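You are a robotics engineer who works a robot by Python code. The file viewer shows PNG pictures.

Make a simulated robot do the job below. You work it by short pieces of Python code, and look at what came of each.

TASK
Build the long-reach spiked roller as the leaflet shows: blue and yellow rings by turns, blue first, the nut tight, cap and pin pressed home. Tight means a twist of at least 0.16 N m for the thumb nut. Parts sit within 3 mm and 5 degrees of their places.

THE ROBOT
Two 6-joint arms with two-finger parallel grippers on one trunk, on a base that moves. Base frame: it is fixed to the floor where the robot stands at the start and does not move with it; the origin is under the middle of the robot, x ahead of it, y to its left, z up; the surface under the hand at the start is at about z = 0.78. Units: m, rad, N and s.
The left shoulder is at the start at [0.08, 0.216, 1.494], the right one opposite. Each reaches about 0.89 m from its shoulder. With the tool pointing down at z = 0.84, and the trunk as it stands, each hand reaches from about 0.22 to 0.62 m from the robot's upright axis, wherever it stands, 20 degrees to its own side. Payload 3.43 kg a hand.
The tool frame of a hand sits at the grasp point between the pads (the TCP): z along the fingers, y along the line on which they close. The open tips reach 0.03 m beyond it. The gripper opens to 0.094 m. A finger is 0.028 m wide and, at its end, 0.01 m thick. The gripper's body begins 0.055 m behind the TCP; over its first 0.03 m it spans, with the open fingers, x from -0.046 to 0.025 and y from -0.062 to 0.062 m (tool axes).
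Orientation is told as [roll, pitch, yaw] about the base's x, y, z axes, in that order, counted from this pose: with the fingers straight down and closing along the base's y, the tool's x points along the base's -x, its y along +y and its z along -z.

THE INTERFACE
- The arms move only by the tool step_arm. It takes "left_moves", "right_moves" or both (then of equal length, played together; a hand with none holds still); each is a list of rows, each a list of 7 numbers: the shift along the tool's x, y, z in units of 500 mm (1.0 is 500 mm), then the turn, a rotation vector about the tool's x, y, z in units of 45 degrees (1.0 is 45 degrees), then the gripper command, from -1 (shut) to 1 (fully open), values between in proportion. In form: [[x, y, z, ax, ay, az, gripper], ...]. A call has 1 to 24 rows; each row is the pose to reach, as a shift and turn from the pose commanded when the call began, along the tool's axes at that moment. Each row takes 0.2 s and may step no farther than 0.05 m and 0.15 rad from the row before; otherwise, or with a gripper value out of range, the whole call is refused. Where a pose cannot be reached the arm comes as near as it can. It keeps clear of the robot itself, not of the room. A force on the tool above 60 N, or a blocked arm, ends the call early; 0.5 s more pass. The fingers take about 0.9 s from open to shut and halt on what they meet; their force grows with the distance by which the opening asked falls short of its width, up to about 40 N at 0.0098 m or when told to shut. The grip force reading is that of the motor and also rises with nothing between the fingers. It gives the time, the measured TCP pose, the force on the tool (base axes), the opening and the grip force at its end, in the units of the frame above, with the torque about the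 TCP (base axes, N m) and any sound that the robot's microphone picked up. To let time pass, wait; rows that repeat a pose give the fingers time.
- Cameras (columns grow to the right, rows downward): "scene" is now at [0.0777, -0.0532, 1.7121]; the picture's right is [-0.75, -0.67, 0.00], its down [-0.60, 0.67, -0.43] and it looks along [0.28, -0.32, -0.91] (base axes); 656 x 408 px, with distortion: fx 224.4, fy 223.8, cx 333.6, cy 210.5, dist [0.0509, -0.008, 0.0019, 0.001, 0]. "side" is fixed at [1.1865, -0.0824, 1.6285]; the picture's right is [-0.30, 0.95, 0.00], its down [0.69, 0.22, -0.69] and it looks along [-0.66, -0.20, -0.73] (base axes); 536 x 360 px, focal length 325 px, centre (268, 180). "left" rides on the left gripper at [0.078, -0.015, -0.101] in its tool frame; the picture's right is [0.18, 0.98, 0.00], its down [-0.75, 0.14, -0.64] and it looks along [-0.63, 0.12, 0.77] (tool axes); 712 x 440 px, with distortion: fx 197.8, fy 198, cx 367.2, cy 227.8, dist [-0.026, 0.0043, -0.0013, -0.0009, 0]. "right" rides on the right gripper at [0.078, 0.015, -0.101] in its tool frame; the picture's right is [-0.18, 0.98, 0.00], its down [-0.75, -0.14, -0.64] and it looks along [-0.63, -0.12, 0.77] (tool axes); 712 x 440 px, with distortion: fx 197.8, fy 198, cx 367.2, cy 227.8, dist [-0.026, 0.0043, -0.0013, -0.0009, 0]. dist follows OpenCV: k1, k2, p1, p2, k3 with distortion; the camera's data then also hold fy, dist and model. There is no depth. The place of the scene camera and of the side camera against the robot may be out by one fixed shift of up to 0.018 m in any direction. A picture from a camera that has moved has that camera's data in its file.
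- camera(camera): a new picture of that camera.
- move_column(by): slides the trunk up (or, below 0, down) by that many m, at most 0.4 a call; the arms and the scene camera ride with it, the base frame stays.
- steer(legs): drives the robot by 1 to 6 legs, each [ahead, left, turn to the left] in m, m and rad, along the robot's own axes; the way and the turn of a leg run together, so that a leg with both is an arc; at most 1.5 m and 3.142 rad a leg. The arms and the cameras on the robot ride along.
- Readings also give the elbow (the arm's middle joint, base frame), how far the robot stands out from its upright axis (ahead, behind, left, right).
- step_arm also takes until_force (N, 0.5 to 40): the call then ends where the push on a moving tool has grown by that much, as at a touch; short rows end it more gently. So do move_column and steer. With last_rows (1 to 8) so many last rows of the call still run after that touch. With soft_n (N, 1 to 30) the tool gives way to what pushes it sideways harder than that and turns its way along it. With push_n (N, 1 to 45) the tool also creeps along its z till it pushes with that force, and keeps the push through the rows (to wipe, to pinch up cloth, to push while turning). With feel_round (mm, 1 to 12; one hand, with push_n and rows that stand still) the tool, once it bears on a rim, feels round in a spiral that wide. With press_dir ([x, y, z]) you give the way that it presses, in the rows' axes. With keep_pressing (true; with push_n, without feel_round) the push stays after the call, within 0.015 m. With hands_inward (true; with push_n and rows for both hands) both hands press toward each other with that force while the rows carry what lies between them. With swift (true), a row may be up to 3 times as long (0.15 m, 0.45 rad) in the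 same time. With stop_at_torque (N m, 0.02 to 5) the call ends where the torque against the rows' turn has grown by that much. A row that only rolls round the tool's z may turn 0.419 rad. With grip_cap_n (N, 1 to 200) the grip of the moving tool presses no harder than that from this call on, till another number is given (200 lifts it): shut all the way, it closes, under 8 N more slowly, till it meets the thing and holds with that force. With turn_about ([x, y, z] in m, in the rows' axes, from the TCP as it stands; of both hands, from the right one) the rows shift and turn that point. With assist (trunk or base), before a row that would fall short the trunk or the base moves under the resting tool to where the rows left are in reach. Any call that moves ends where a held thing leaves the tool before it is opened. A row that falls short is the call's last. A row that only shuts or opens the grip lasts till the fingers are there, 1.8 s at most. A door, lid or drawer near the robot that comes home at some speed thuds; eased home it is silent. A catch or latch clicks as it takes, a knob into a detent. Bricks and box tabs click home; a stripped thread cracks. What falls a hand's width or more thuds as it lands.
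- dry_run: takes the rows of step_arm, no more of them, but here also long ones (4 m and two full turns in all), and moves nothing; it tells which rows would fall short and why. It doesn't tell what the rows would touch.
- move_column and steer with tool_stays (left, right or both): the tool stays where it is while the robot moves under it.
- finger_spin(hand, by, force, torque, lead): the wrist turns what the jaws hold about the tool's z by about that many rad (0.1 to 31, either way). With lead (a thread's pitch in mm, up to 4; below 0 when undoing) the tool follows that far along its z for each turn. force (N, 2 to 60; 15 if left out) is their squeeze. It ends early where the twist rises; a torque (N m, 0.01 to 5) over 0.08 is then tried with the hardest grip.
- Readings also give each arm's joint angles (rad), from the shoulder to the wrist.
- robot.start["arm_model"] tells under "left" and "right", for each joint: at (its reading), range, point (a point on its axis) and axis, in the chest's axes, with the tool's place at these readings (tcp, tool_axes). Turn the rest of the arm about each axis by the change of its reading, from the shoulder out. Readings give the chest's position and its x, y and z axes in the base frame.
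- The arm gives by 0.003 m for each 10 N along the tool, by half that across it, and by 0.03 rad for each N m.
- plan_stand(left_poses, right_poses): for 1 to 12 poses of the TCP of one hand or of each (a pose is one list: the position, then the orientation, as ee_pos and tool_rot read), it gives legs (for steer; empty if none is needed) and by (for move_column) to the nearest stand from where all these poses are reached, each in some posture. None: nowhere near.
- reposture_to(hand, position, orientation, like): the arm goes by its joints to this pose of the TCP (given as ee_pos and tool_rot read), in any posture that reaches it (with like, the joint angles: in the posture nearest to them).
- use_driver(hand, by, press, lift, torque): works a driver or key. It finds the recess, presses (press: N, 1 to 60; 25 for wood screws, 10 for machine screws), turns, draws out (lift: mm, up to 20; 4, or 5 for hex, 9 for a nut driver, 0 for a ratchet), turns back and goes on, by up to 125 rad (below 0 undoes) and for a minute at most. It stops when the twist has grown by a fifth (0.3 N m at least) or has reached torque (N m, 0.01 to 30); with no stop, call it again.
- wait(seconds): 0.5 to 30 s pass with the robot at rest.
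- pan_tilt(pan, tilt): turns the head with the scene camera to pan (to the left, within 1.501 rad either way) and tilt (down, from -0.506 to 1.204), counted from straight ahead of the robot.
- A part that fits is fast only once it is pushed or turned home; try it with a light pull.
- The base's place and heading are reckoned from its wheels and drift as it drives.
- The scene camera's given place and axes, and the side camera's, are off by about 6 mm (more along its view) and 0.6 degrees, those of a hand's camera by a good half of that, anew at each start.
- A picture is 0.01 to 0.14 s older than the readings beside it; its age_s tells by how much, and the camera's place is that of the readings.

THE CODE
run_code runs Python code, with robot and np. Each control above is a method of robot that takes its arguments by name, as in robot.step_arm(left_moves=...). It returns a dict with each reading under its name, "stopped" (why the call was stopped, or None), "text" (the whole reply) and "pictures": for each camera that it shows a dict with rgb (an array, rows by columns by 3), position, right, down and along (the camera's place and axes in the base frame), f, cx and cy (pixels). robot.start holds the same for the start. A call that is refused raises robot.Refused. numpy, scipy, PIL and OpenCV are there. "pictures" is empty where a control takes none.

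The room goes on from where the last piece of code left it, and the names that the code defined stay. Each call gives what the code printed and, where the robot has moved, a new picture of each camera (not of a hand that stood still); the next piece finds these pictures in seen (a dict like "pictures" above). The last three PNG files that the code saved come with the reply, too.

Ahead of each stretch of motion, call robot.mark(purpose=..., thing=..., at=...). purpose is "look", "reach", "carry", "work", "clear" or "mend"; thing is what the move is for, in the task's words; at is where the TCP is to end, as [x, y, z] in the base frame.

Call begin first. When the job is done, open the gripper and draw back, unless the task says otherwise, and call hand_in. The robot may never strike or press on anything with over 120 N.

Request:
begin()

```text
The code runs in /workdir/runs/start0.
time: 0.0
left_ee_pos: [0.5724, -0.0229, 1.1106]
left_tool_rot: [0.001, 0.001, 0.0]
left_wrist_force: [0.1, -0.8, -0.1]
left_torque: [0.0, -0.02, 0.0]
left_opening: 0.0937
left_finger_force: 0.1
left_joint angles: [-0.449, 0.621, 0.0, 1.365, 0.0, -1.988, 0.449]
left_elbow: [0.2991, 0.1136, 1.2234]
right_ee_pos: [0.3834, -0.5254, 0.9992]
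right_tool_rot: [0.0, 0.0, 0.0]
right_wrist_force: [-0.2, 0.5, -0.4]
right_torque: [0.02, -0.01, -0.03]
right_opening: 0.0938
right_finger_force: 0.0
right_joint angles: [0.796, 0.229, 0.0, 1.634, 0.0, -1.862, -0.796]
right_elbow: [0.1628, -0.3022, 1.1473]
trunk travel left (down, up): [-0.825, 0.015]
robot x, y, heading: [-0.0013, -0.0014, 0.007]
stands out: [0.625, 0.335, 0.309, 0.587]
chest position: [0.0011, -0.0016, 1.494]
chest axes: [[1.0, 0.0, -0.0002], [0.0, 1.0, 0.0001], [0.0002, -0.0001, 1.0]]
head pan, tilt: [-0.841, 1.131]
at 0 s; pictures: scene, right, left, side
```

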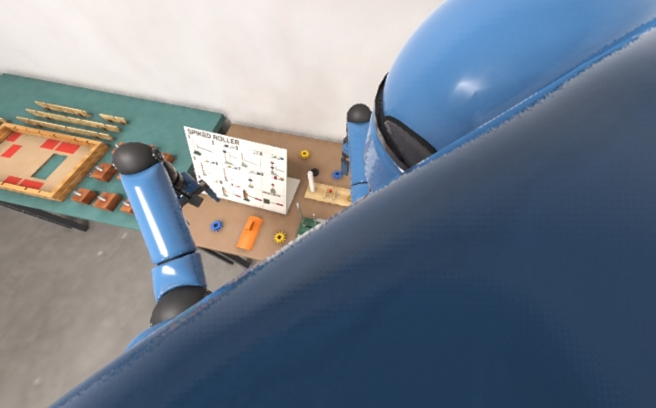

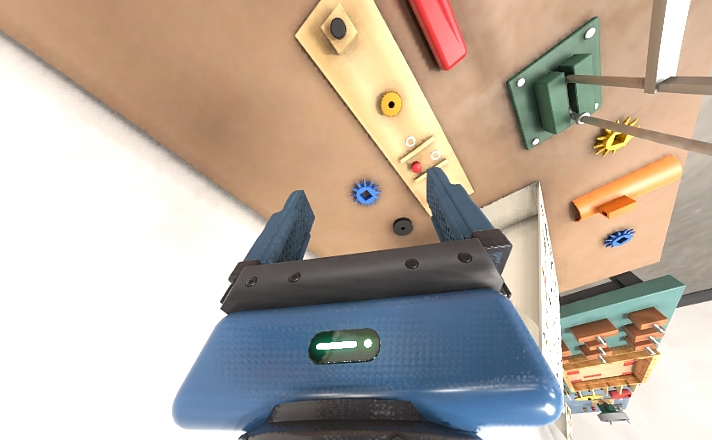

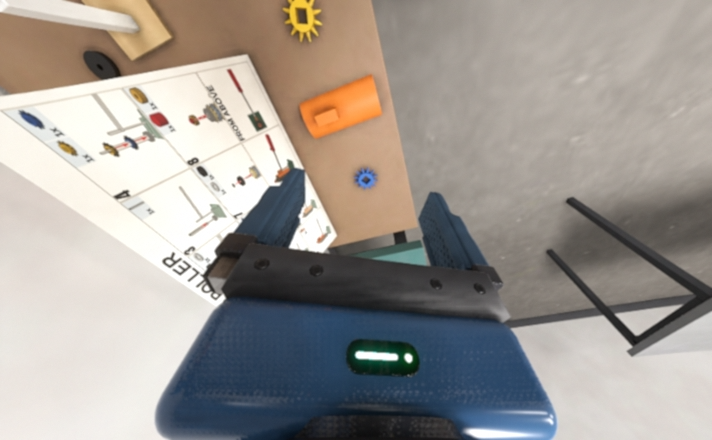

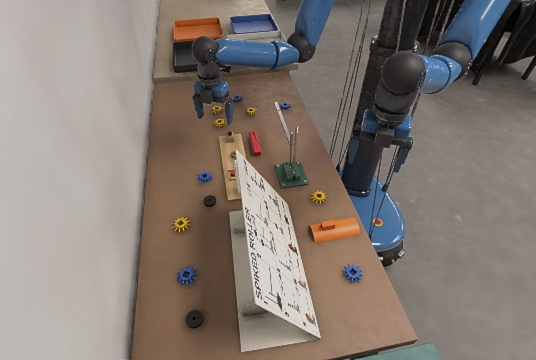

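```python
import cv2, json
from PIL import Image
S=robot.start
print(S.keys())
for k,p in S['pictures'].items():
    print(k,{a:(b if a!='rgb' else b.shape) for a,b in p.items()})
print(S['arm_model'])
def crop(p,x0,y0,x1,y1,s,name,rot=0):
    im=p['rgb'][y0:y1,x0:x1]
    im=cv2.resize(np.ascontiguousarray(im),None,fx=s,fy=s,interpolation=cv2.INTER_CUBIC)
    if rot: im=np.rot90(im,rot)
    Image.fromarray(np.ascontiguousarray(im)).save(name)
P=S['pictures']
crop(P['scene'],170,110,380,270,6,'a.png')
crop(P['side'],130,60,430,360,4,'b.png')
crop(P['left'],0,0,420,320,3,'c.png',2)
```

```text
dict_keys(['stopped', 'text', 'time', 'left_ee_pos', 'left_tool_rot', 'left_wrist_force', 'left_torque', 'left_opening', 'left_finger_force', 'left_joint angles', 'left_elbow', 'right_ee_pos', 'right_tool_rot', 'right_wrist_force', 'right_torque', 'right_opening', 'right_finger_force', 'right_joint angles', 'right_elbow', 'trunk travel left (down, up)', 'robot x, y, heading', 'stands out', 'chest position', 'chest axes', 'head pan, tilt', 'pictures', 'arm_model'])
scene {'position': array([ 0.0777, -0.0532,  1.7121]), 'right': array([-7.456e-01, -6.664e-01,  1.000e-04]), 'down': array([-0.6032,  0.6748, -0.4252]), 'along': array([ 0.2833, -0.3171, -0.9051]), 'f': 224.4, 'cx': 333.6, 'cy': 210.5, 'fy': 223.8, 'dist': array([ 0.0509, -0.008 ,  0.0019,  0.001 ,  0.    ]), 'model': 'radial', 'age_s': 0.05, 'rgb': (408, 656, 3)}
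right {'position': array([ 0.3073, -0.5117,  1.0998]), 'right': array([1.822e-01, 9.833e-01, 3.000e-04]), 'down': array([ 0.754 , -0.1399,  0.6418]), 'along': array([ 0.6311, -0.1167, -0.7668]), 'f': 197.8, 'cx': 367.2, 'cy': 227.8, 'fy': 198.0, 'dist': array([-0.026 ,  0.0043, -0.0013, -0.0009,  0.    ]), 'model': 'radial', 'age_s': 0.035, 'rgb': (440, 712, 3)}
left {'position': array([ 0.4952, -0.0375,  1.212 ]), 'right': array([-1.846e-01,  9.828e-01,  5.000e-04]), 'down': array([0.7537, 0.1413, 0.6418]), 'along': array([ 0.6307,  0.1189, -0.7668]), 'f': 197.8, 'cx': 367.2, 'cy': 227.8, 'fy': 198.0, 'dist': array([-0.026 ,  0.0043, -0.0013, -0.0009,  0.    ]), 'model': 'radial', 'age_s': 0.027, 'rgb': (440, 712, 3)}
side {'position': array([ 1.1865, -0.0824,  1.6285]), 'right': array([-0.2981,  0.9545,  0.    ]), 'down': array([ 0.6939,  0.2167, -0.6867]), 'along': array([-0.6554, -0.2047, -0.727 ]), 'f': 324.6, 'cx': 268.0, 'cy': 180.0, 'age_s': 0.096, 'rgb': (360, 536, 3)}
{'left': {'at': [-0.44907, 0.62204, 0.0, 1.36537, 0.0, -1.98741, 0.44907], 'range': [[-1.8675, 1.8675], [-1.15192, 2.16421], [0.0, 0.0], [0.03491, 2.56563], [-2.86234, 2.86234], [-2.00713, 2.00713], [-3.00197, 3.00197]], 'point': [[0.0796, 0.2158, 0.1021], [0.0797, 0.2158, 0.0002], [0.1368, 0.1883, -0.0881], [0.2971, 0.111, -0.2727], [0.3943, 0.0642, -0.2654], [0.5721, -0.0215, -0.178], [0.5722, -0.0215, -0.248]], 'axis': [[-0.0002, 0.0001, 1.0], [-0.4341, -0.9008, 0.0], [0.0, 0.0, 0.0], [-0.4341, -0.9008, 0.0], [-0.8237, 0.397, -0.4049], [-0.4341, -0.9009, 0.0], [-0.0002, 0.0001, 1.0]], 'slides': [False, False, False, False, False, False, False], 'tcp': [0.5722, -0.0216, -0.383], 'tool_axes': [[-1.0, 0.0, -0.0002], [0.0, 1.0, -0.0001], [0.0002, -0.0001, -1.0]]}, 'right': {'at': [0.79604, 0.22934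, 0.0, 1.63328, -0.00017, -1.86262, -0.79622], 'range': [[-1.8675, 1.8675], [-1.15192, 2.16421], [0.0, 0.0], [0.03491, 2.56563], [-2.86234, 2.86234], [-2.00713, 2.00713], [-3.00197, 3.00197]], 'point': [[0.0796, -0.2154, 0.1021], [0.0797, -0.2155, 0.0003], [0.097, -0.2331, -0.1056], [0.1626, -0.3001, -0.3443], [0.2381, -0.3773, -0.3504], [0.3828, -0.5251, -0.2883], [0.3828, -0.5251, -0.3583]], 'axis': [[0.0002, -0.0001, -1.0], [-0.7146, -0.6995, -0.0001], [0.0, 0.0, 0.0], [-0.7146, -0.6995, -0.0001], [0.6699, -0.6844, 0.2879], [-0.7147, -0.6995, 0.0], [0.0001, -0.0001, -1.0]], 'slides': [False, False, False, False, False, False, False], 'tcp': [0.3828, -0.5251, -0.4933], 'tool_axes': [[-1.0, 0.0, -0.0001], [0.0, 1.0, -0.0001], [0.0001, -0.0001, -1.0]]}}
at 0 s; pictures: a.png, b.png, c.png
```

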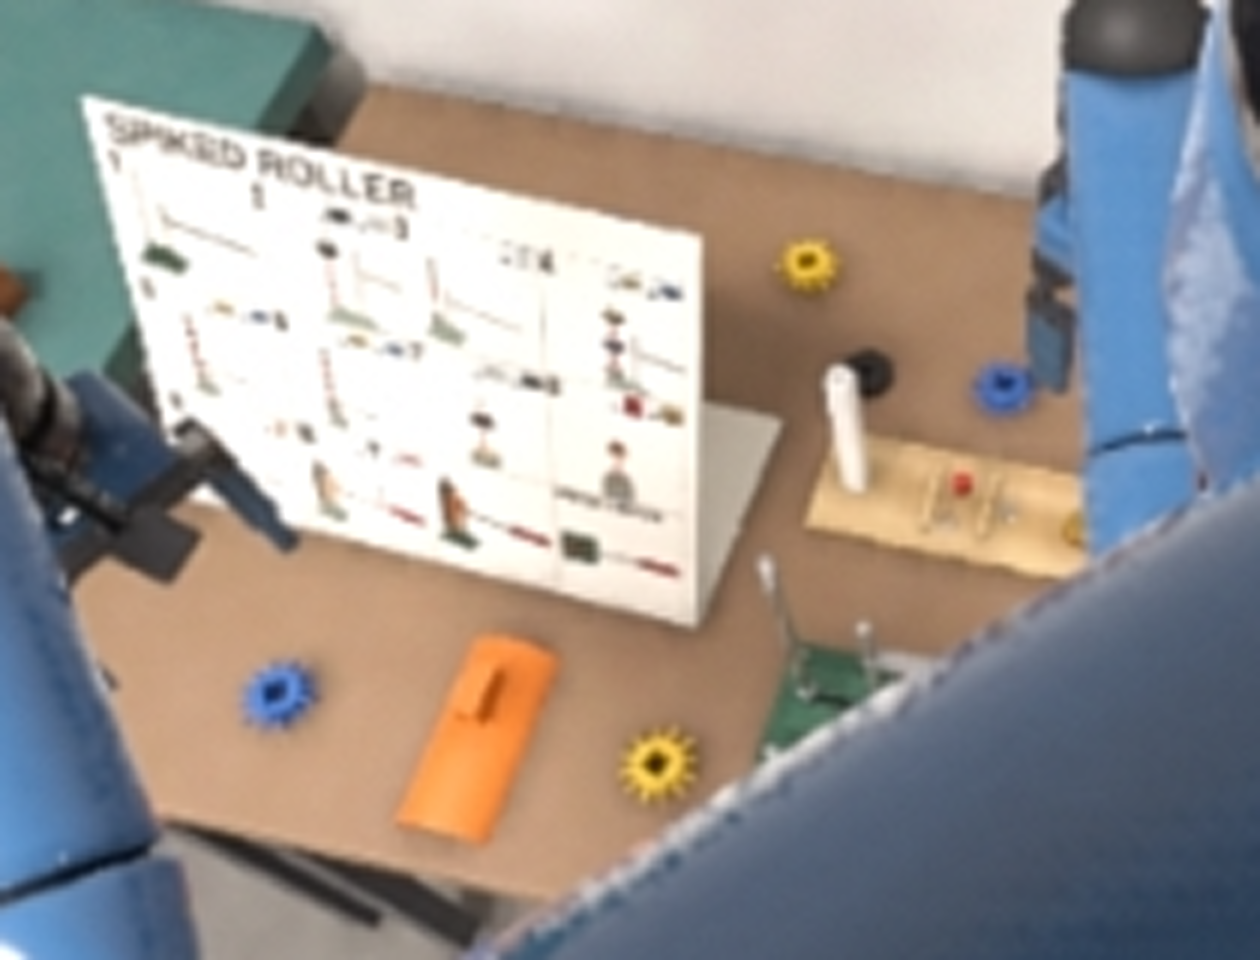

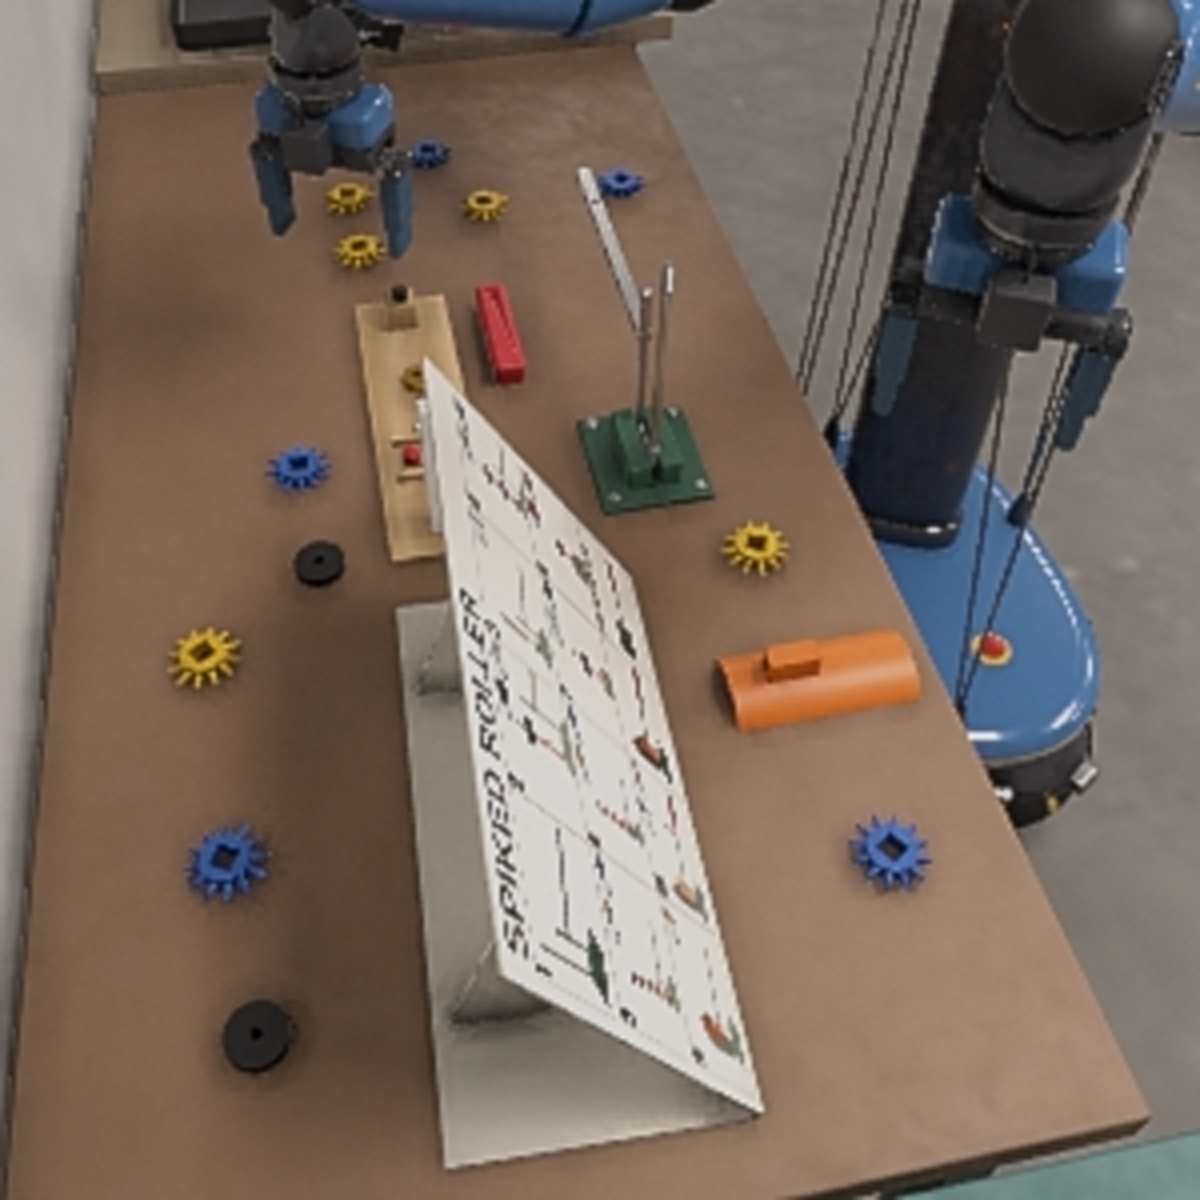

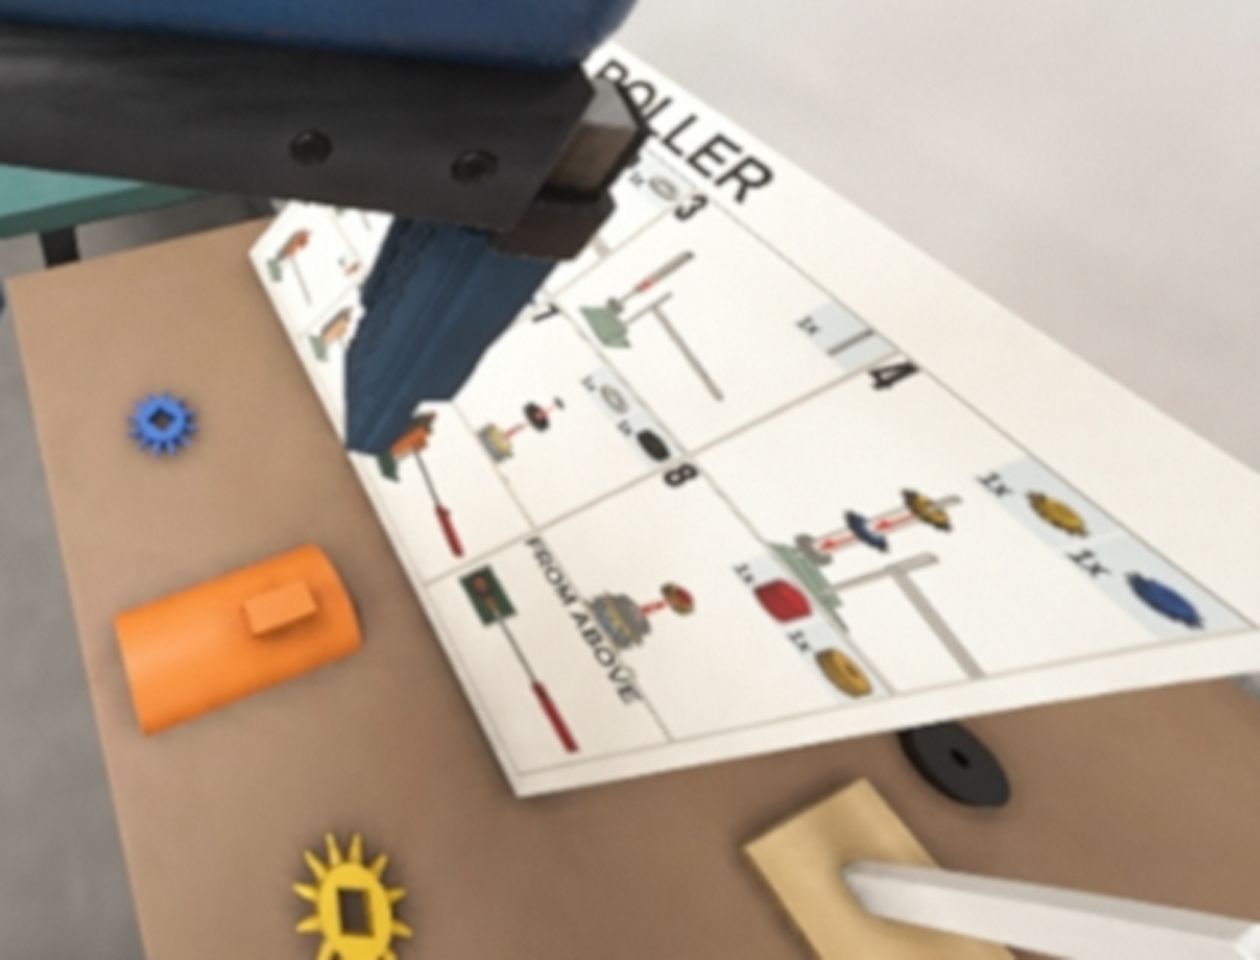

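```python
from scipy.spatial.transform import Rotation as Rot
from scipy.optimize import least_squares
np.set_printoptions(precision=4,suppress=True,linewidth=150)
def KD(p):
    K=np.array([[p['f'],0,p['cx']],[0,p.get('fy',p['f']),p['cy']],[0,0,1.]])
    return K,np.array(p.get('dist',np.zeros(5)),float)
def camR(p):
    M=np.array([p['right'],p['down'],p['along']],float).T
    u,s,vt=np.linalg.svd(M); return u@vt
def ray(p,u,v):
    K,D=KD(p)
    x=cv2.undistortPointsIter(np.array([[[u,v]]],float),K,D,None,None,(3,100,1e-9))[0,0]
    d=camR(p)@np.array([x[0],x[1],1]); return d/np.linalg.norm(d)
def onz(p,u,v,z):
    d=ray(p,u,v); o=np.array(p['position']); return o+d*(z-o[2])/d[2]
def proj(p,X):
    X=np.atleast_2d(np.array(X,float)); K,D=KD(p)
    c=(X-np.array(p['position']))@camR(p)
    x=c[:,0]/c[:,2]; y=c[:,1]/c[:,2]; r2=x*x+y*y
    k=1+D[0]*r2+D[1]*r2*r2+D[4]*r2**3
    xd=x*k+2*D[2]*x*y+D[3]*(r2+2*x*x); yd=y*k+D[2]*(r2+2*y*y)+2*D[3]*x*y
    return np.stack([K[0,0]*xd+K[0,2],K[1,1]*yd+K[1,2]],1)
def tri(*obs):
    A=np.zeros((3,3));b=np.zeros(3)
    for p,u,v in obs:
        d=ray(p,u,v);M=np.eye(3)-np.outer(d,d);A+=M;b+=M@np.array(p['position'])
    X=np.linalg.solve(A,b)
    return X,[np.round(proj(p,X)[0]-[u,v],1) for p,u,v in obs]
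sc,sd,L0,R0=P['scene'],P['side'],P['left'],P['right']
def A_(x,y): return (sc,170+(x+.5)/6-.5,110+(y+.5)/6-.5)
def B_(x,y): return (sd,130+(x+.5)/4-.5,60+(y+.5)/4-.5)
print('TL',tri(A_(85,95),B_(502,975)))
print('TR',tri(A_(702,235),B_(425,357)))
print('BR',tri(A_(697,628),B_(632,580),(L0,246,54)))
print('BL',tri(B_(762,1112),(L0,337,236)))
print('blue',tri(A_(277,692),B_(890,850),(L0,365.5,178.5),(R0,620,237)))
print('yel',tri(A_(657,763),B_(757,543),(L0,302,16),(R0,617,135)))
print('blk',tri(A_(870,372),B_(319,560),(L0,100,66),(R0,402,226)))
print('blue2',tri(A_(1003,385),B_(298,464),(R0,366,192)))
crop(R0,280,0,712,280,3,'a.png')
```

```text
TL (array([ 0.9633, -0.1742,  1.0477]), [array([ 0.5, -0.4]), array([1.2, 0.5])])
TR (array([ 0.5842, -0.3592,  1.0527]), [array([ 0.3, -0.4]), array([0.6, 0.3])])
BR (array([ 0.5167, -0.2244,  0.791 ]), [array([ 0.5, -1.2]), array([-0.3, -0.6]), array([5.2, 0.5])])
BL (array([ 0.8945, -0.0459,  0.7843]), [array([-2.5, -1. ]), array([2.1, 0.4])])
blue (array([0.7021, 0.0076, 0.7843]), [array([ 2.7, -0.9]), array([-2.2,  1.4]), array([4.2, 1.4]), array([4.9, 0.3])])
yel (array([ 0.4558, -0.1365,  0.7871]), [array([ 2., -1.]), array([-1.9,  2. ]), array([ 4.7, -0.2]), array([10.2, -0.7])])
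blk (array([ 0.577 , -0.4815,  0.7862]), [array([ 1.5, -0.5]), array([-0.5,  0.8]), array([ 1.4, -0.2]), array([3.4, 0.7])])
blue2 (array([ 0.4832, -0.5412,  0.7916]), [array([ 1.5, -0.3]), array([0.2, 0.8]), array([2.9, 1.4])])
at 0 s; pictures: a.png
```

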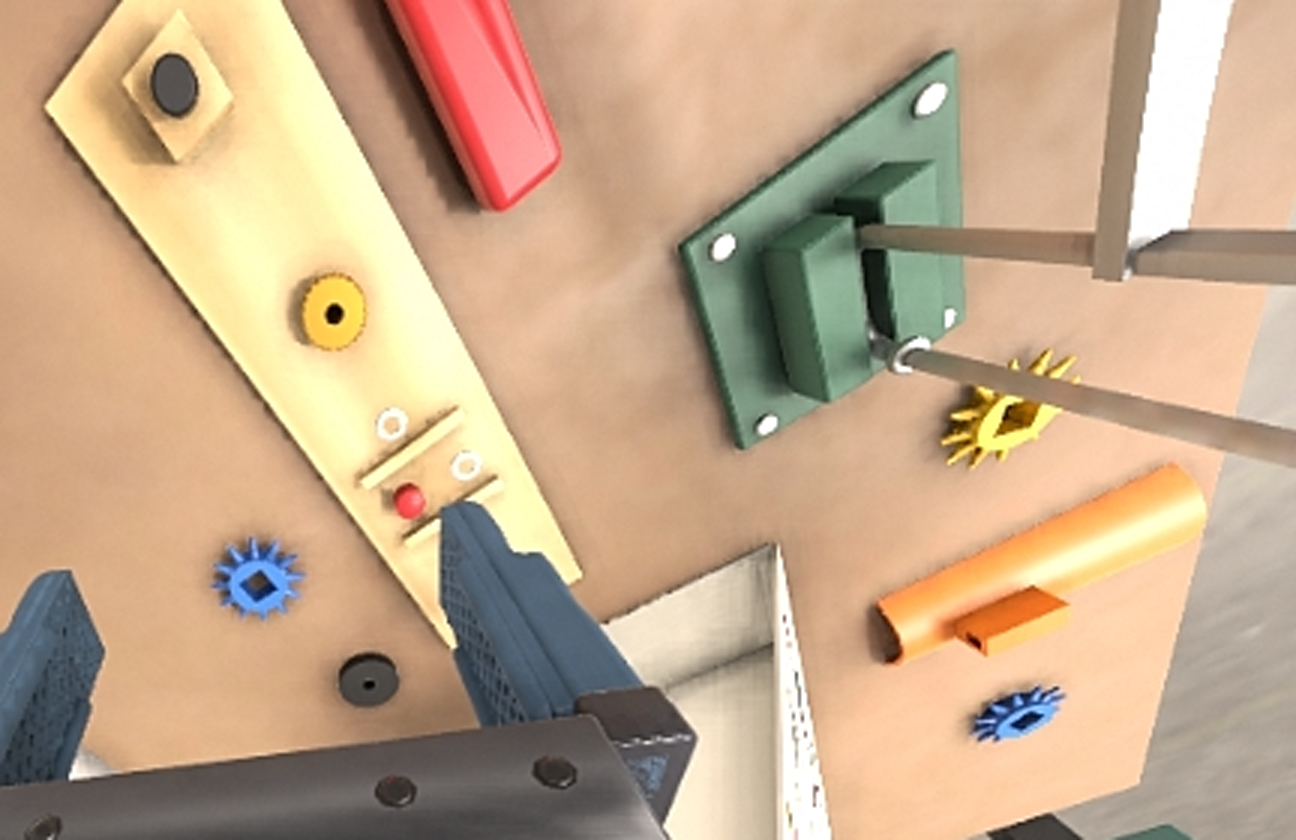

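```python
def rect(p,corners,W=1400,H=1000):
    # corners: pixel TL,TR,BR,BL
    K,D=KD(p)
    und=np.array([ (camR(p).T@ray(p,*c)) for c in corners]); und=und[:,:2]/und[:,2:]
    Hm=cv2.getPerspectiveTransform(np.float32([[0,0],[W,0],[W,H],[0,H]]),np.float32(und))
    g=np.stack(np.meshgrid(np.arange(W),np.arange(H)),-1).reshape(-1,2)
    q=np.c_[g,np.ones(len(g))]@Hm.T; q=q/q[:,2:]
    uv=proj(p,np.array(p['position'])+q@camR(p).T).reshape(H,W,2).astype(np.float32)
    return cv2.remap(p['rgb'],uv[...,0],uv[...,1],cv2.INTER_LANCZOS4)
def ortho(p,O,ex,ey,W,H):
    g=np.stack(np.meshgrid(np.arange(W),np.arange(H)),-1).reshape(-1,2)
    X=np.array(O)+g[:,:1]*np.array(ex)+g[:,1:]*np.array(ey)
    uv=proj(p,X).reshape(H,W,2).astype(np.float32)
    bad=(((X-np.array(p['position']))@camR(p)[:,2])<0.01).reshape(H,W)
    uv[bad]=-10
    return cv2.remap(p['rgb'],uv[...,0],uv[...,1],cv2.INTER_CUBIC)
def save(im,n): Image.fromarray(np.ascontiguousarray(im)).save(n)
TL=np.array([0.9633,-0.1742,1.048]);TR=np.array([0.5842,-0.3592,1.05]);BR=np.array([0.5167,-0.2244,0.789]);BL=np.array([0.8945,-0.0459,0.787])
save(ortho(L0,TL,(TR-TL)/1400,(BL-TL)/1000,1450,1050),'a.png')
save(ortho(sd,TL,(TR-TL)/1400,(BL-TL)/1000,1450,1050),'b.png')
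save(ortho(sc,TL,(TR-TL)/1400,(BL-TL)/1000,1450,1050),'c.png')
```

```text
at 0 s; pictures: a.png, b.png, c.png
```

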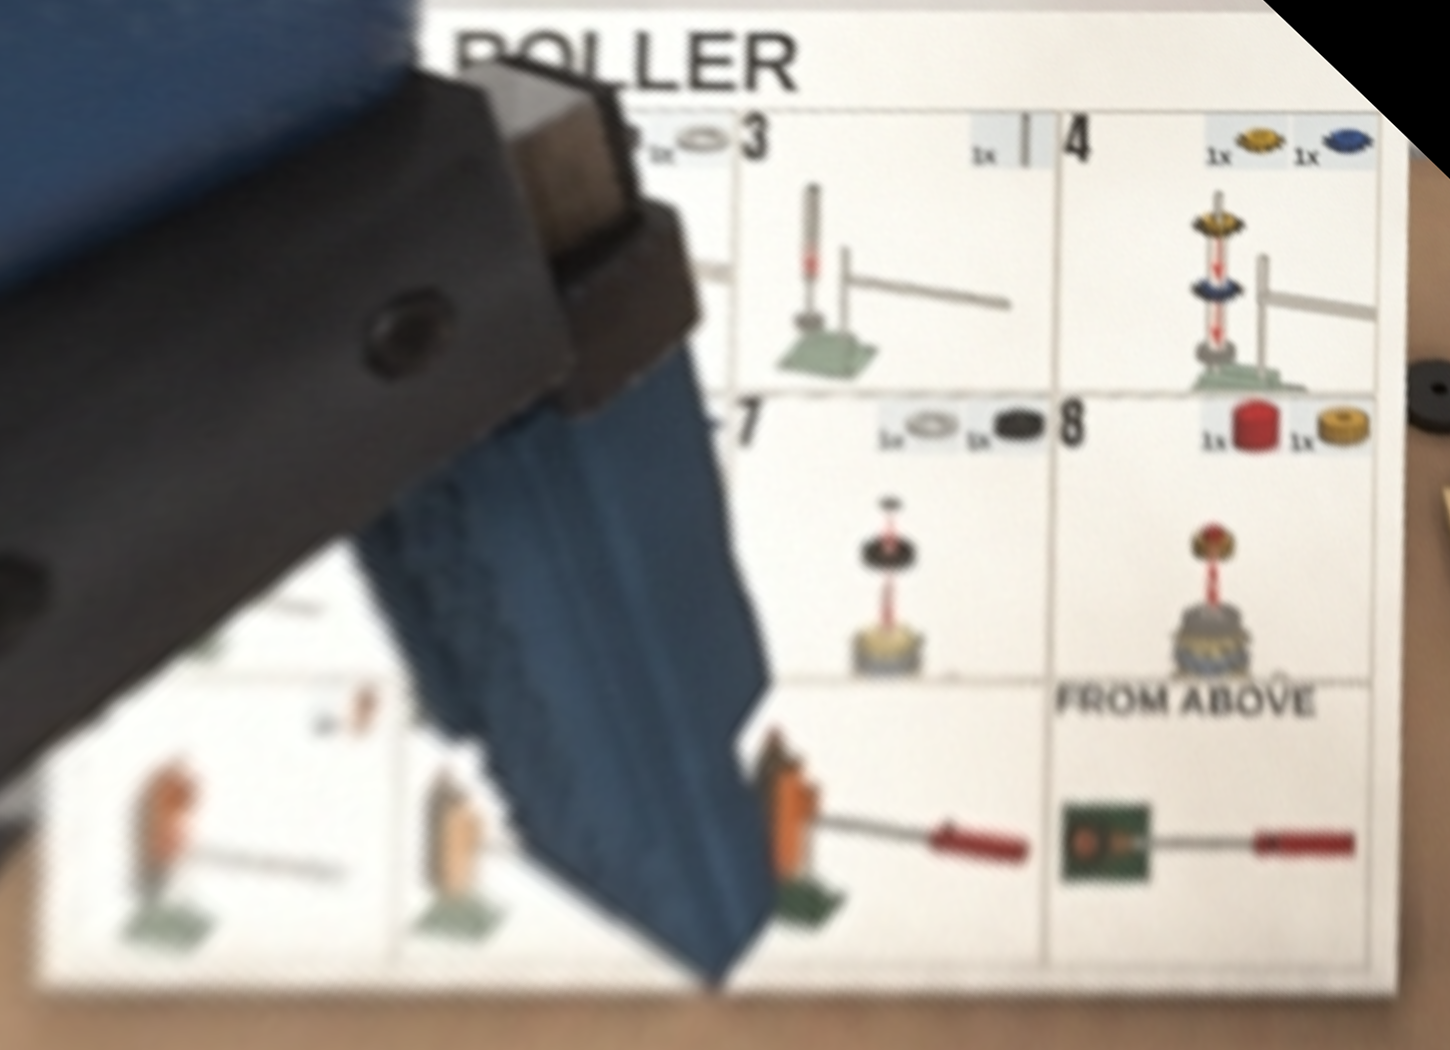

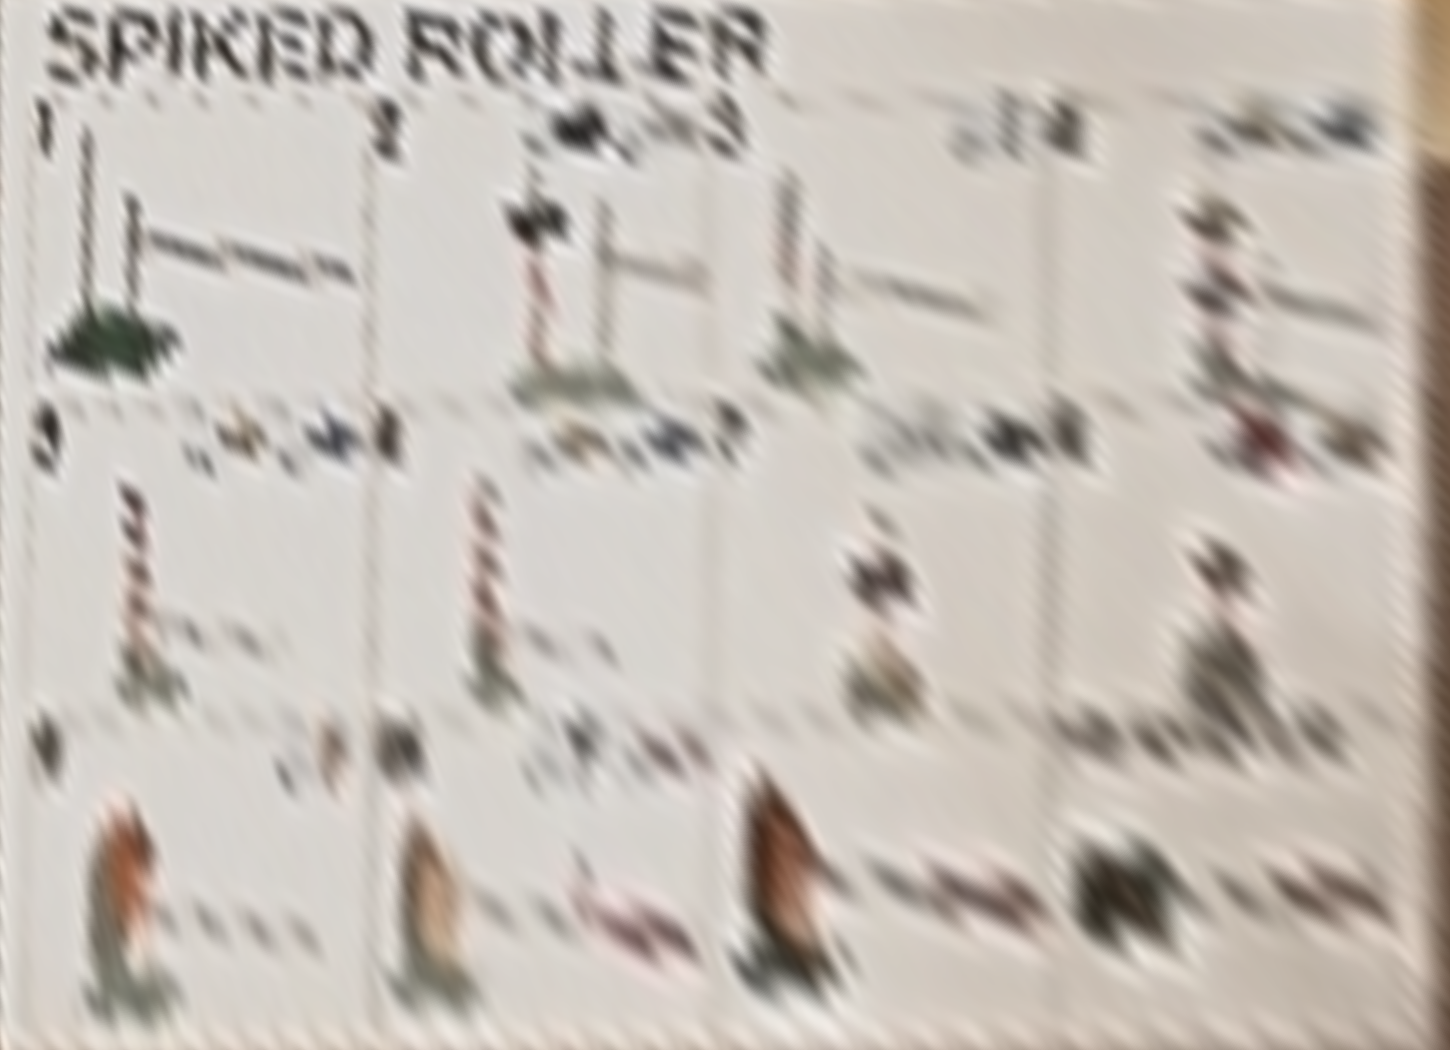

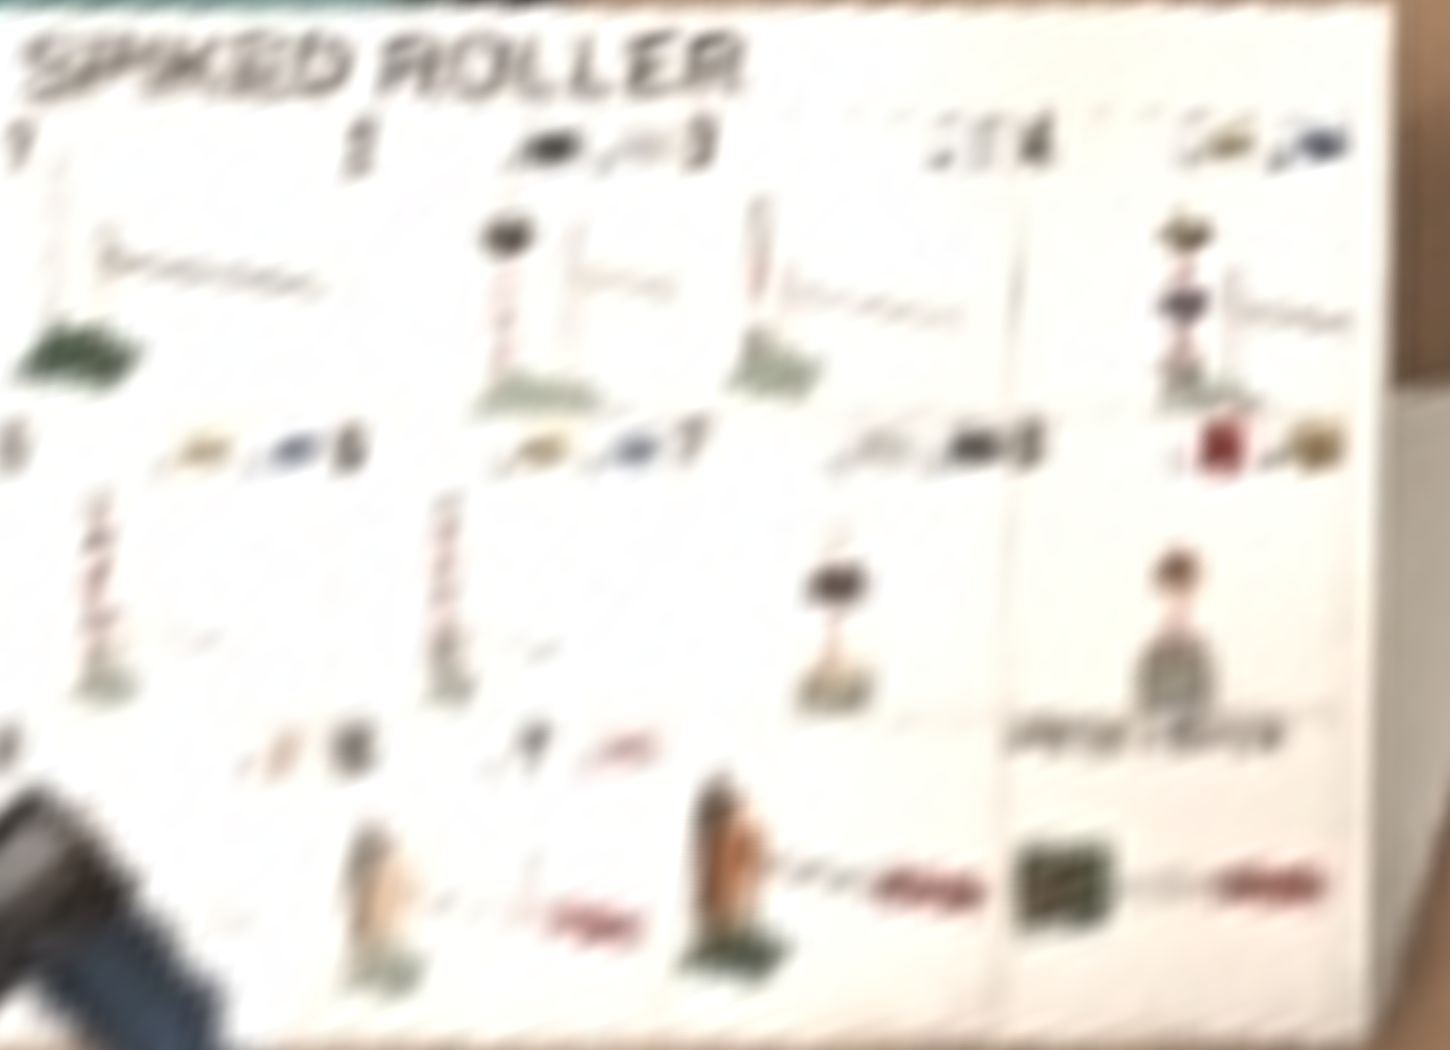

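```python
def mapimg(p,z,x0,x1,y0,y1,res,grid=0.1):
    W=int((x1-x0)/res);H=int((y1-y0)/res)
    im=ortho(p,[x0,y1,z],[res,0,0],[0,-res,0],W,H).copy()
    if grid:
        for x in np.arange(np.ceil(x0/grid)*grid,x1,grid):
            u=int(round((x-x0)/res)); cv2.line(im,(u,0),(u,H),(0,255,255),1); cv2.putText(im,'%.2f'%x,(u+2,12),0,.4,(255,0,0),1)
        for y in np.arange(np.ceil(y0/grid)*grid,y1,grid):
            v=int(round((y1-y)/res)); cv2.line(im,(0,v),(W,v),(0,255,255),1); cv2.putText(im,'%.2f'%y,(2,v-2),0,.4,(255,0,0),1)
    return im
save(mapimg(sd,0.785,-0.45,1.2,-1.15,0.3,0.0013),'a.png')
crop(sd,200,85,340,215,9,'b.png')
crop(sc,290,140,370,250,10,'c.png')
```

```text
at 0 s; pictures: a.png, b.png, c.png
```

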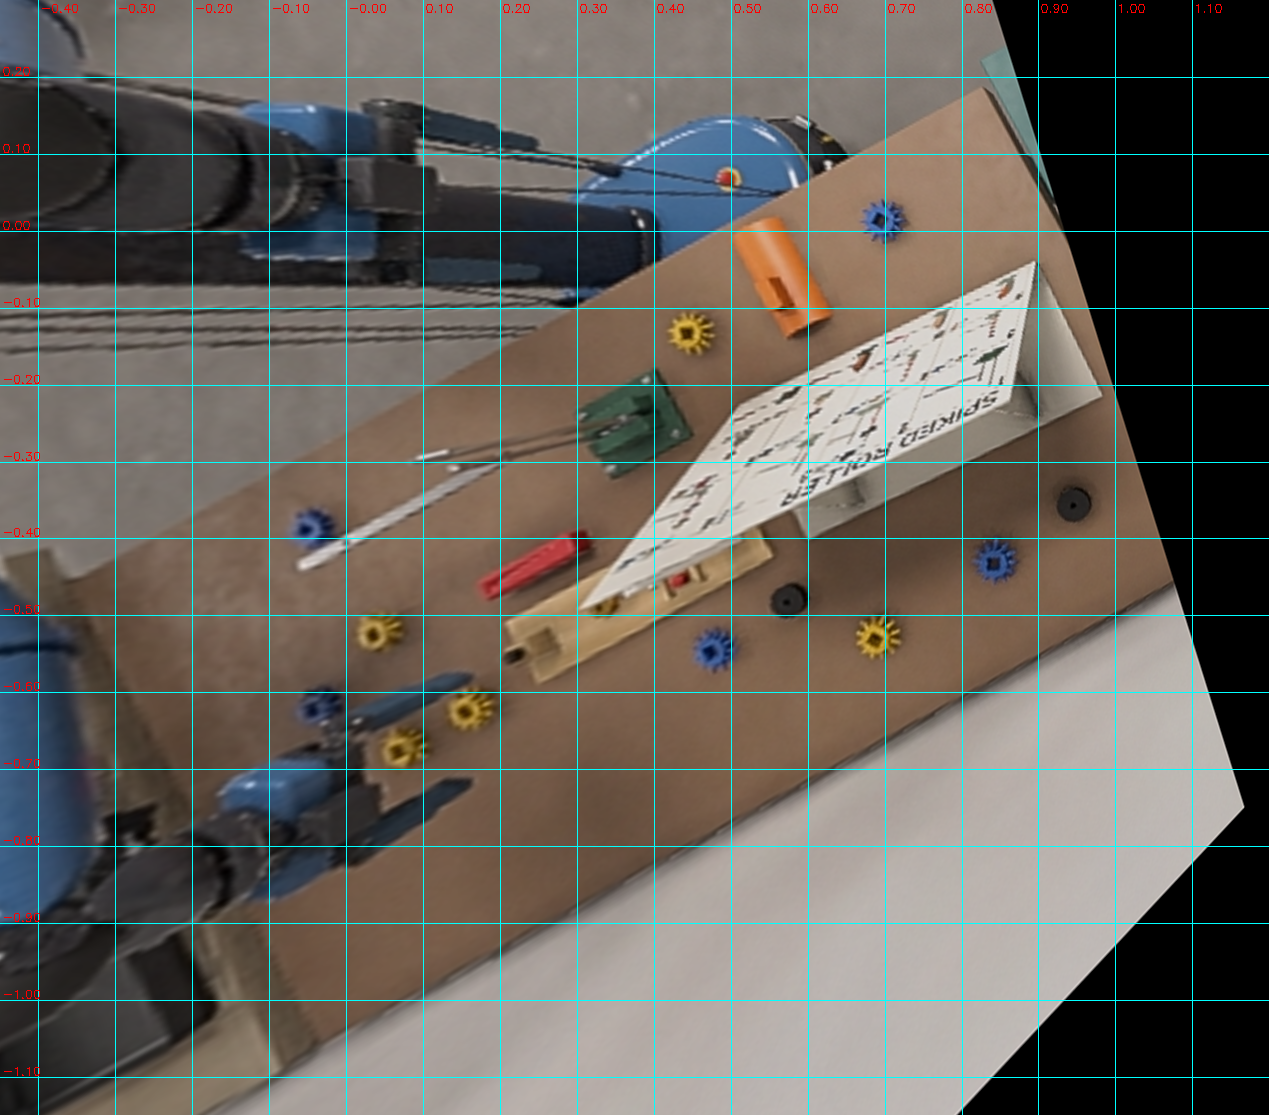

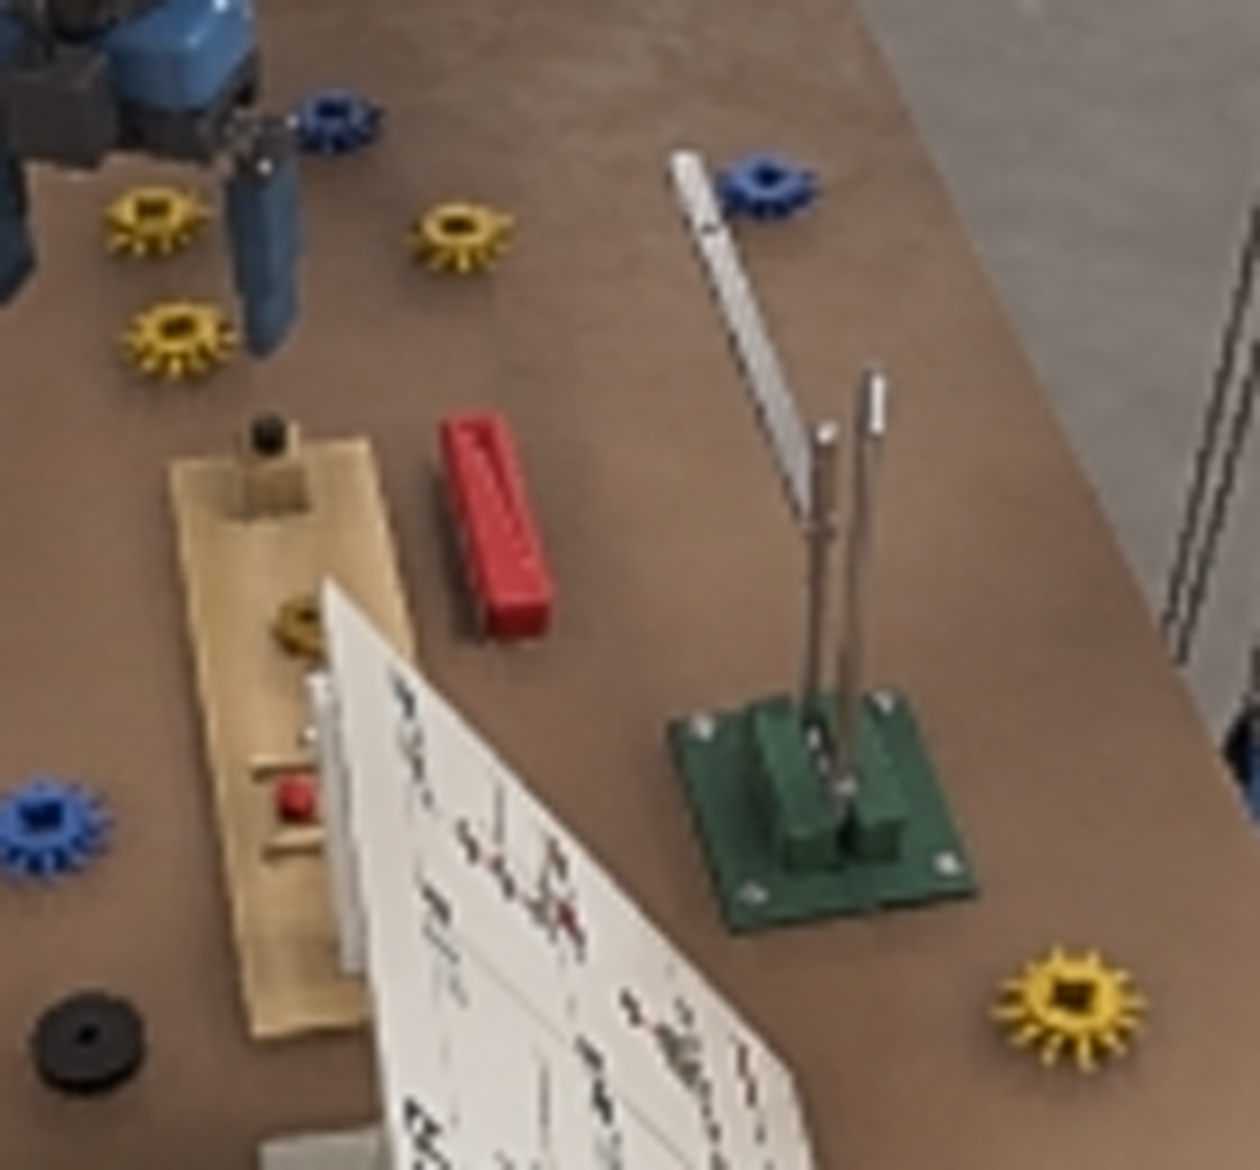

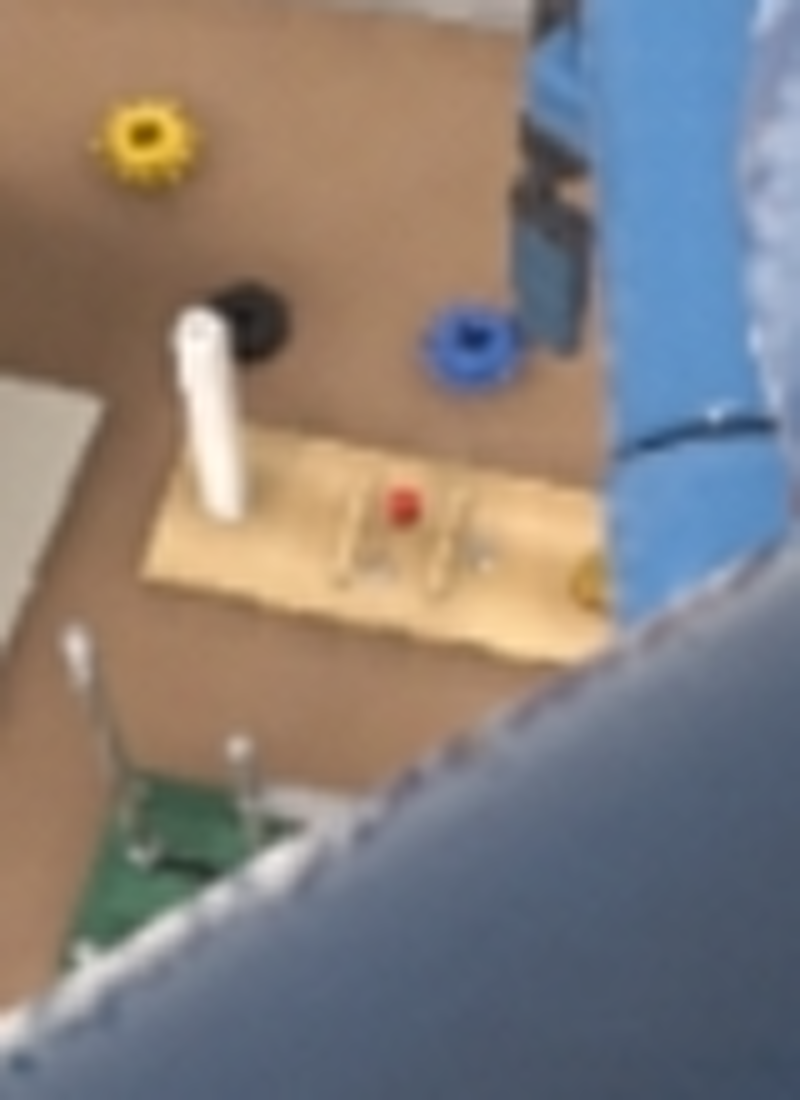

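```python
def Bz(x,y): return (sd,200+(x+.5)/9-.5,85+(y+.5)/9-.5)
def Cz(x,y): return (sc,290+(x+.5)/10-.5,140+(y+.5)/10-.5)
def Rz(x,y): return (R0,280+(x+.5)/3-.5,(y+.5)/3-.5)
print('axle top',tri(Bz(876,372),Cz(73,632)))
print('post top',tri(Bz(826,428),Cz(238,745)))
print('collar',tri(Bz(846,787),Cz(140,850),Rz(908,354)))
print('cap',tri(Bz(296,793),Cz(403,503),Rz(409,498)))
print('nut',tri(Bz(312,620),Rz(335,313)))
print('pin',tri(Bz(268,432),Rz(176,86)))
print('tube top',tri(Bz(325,683),Cz(200,328)))
im=cv2.resize(sd['rgb'],None,fx=2.5,fy=2.5,interpolation=cv2.INTER_CUBIC)
for (x,y,c) in [(0,0,(255,0,0)),(-0.1,0,(0,255,0)),(-0.2,0,(255,255,0))]:
    for z in np.arange(0,1.5,0.1):
        u,v=(proj(sd,[x,y,z])[0]+.5)*2.5-.5
        cv2.circle(im,(int(u),int(v)),3,c,-1)
        if x==0: cv2.putText(im,'%.1f'%z,(int(u)+4,int(v)),0,.4,c,1)
save(im,'a.png')
def toolR(rpy): return Rot.from_euler('xyz',rpy).as_matrix()@np.diag([-1.,1,-1])
for nm,pos in dict(black2=[0.95,-0.355,0.815],blue3=[0.85,-0.43,0.815],yel2=[0.695,-0.528,0.815]).items():
    for h in ('left','right'):
        r=robot.plan_stand(**{h+'_poses':[pos+[0,0,-1.07]]})
        print(nm,h,r['text'])
```

```text
axle top (array([ 0.4053, -0.2331,  1.0281]), [array([0.6, 0.3]), array([ 0.4, -0.4])])
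post top (array([ 0.3582, -0.2584,  0.9627]), [array([0.8, 0.3]), array([ 0.5, -0.6])])
collar (array([ 0.4056, -0.2364,  0.8204]), [array([-0.9,  2.2]), array([ 1.3, -0.5]), array([10.6, -3. ])])
cap (array([ 0.4459, -0.4499,  0.7963]), [array([-0.6,  1.2]), array([ 1.6, -0.6]), array([ 5.2, -0.3])])
nut (array([ 0.3503, -0.4833,  0.8027]), [array([-1.4,  0.1]), array([ 3.6, -2.8])])
pin (array([ 0.2739, -0.5299,  0.8344]), [array([-1.1,  0.1]), array([ 3.4, -3.5])])
tube top (array([ 0.5132, -0.3941,  0.9354]), [array([1.2, 0.6]), array([ 0.6, -0.8])])
black2 left legs: [[0.3, 0.075, 0.0], [0.0, 0.0, -1.571]]
by: -0.3
black2 right legs: [[0.45, 0.15, 0.0], [0.0, 0.0, 0.262]]
by: -0.2
blue3 left legs: [[0.3, 0.075, 0.0], [0.0, 0.0, -1.571]]
by: -0.3
blue3 right legs: [[0.45, 0.15, 0.0], [0.0, 0.0, 0.262]]
by: -0.2
yel2 left legs: [[0.15, 0.0, 0.0], [0.0, 0.0, -1.571]]
by: -0.3
yel2 right legs: [[0.3, 0.075, 0.0]]
by: -0.2
at 0 s; pictures: scene, side, a.png
```

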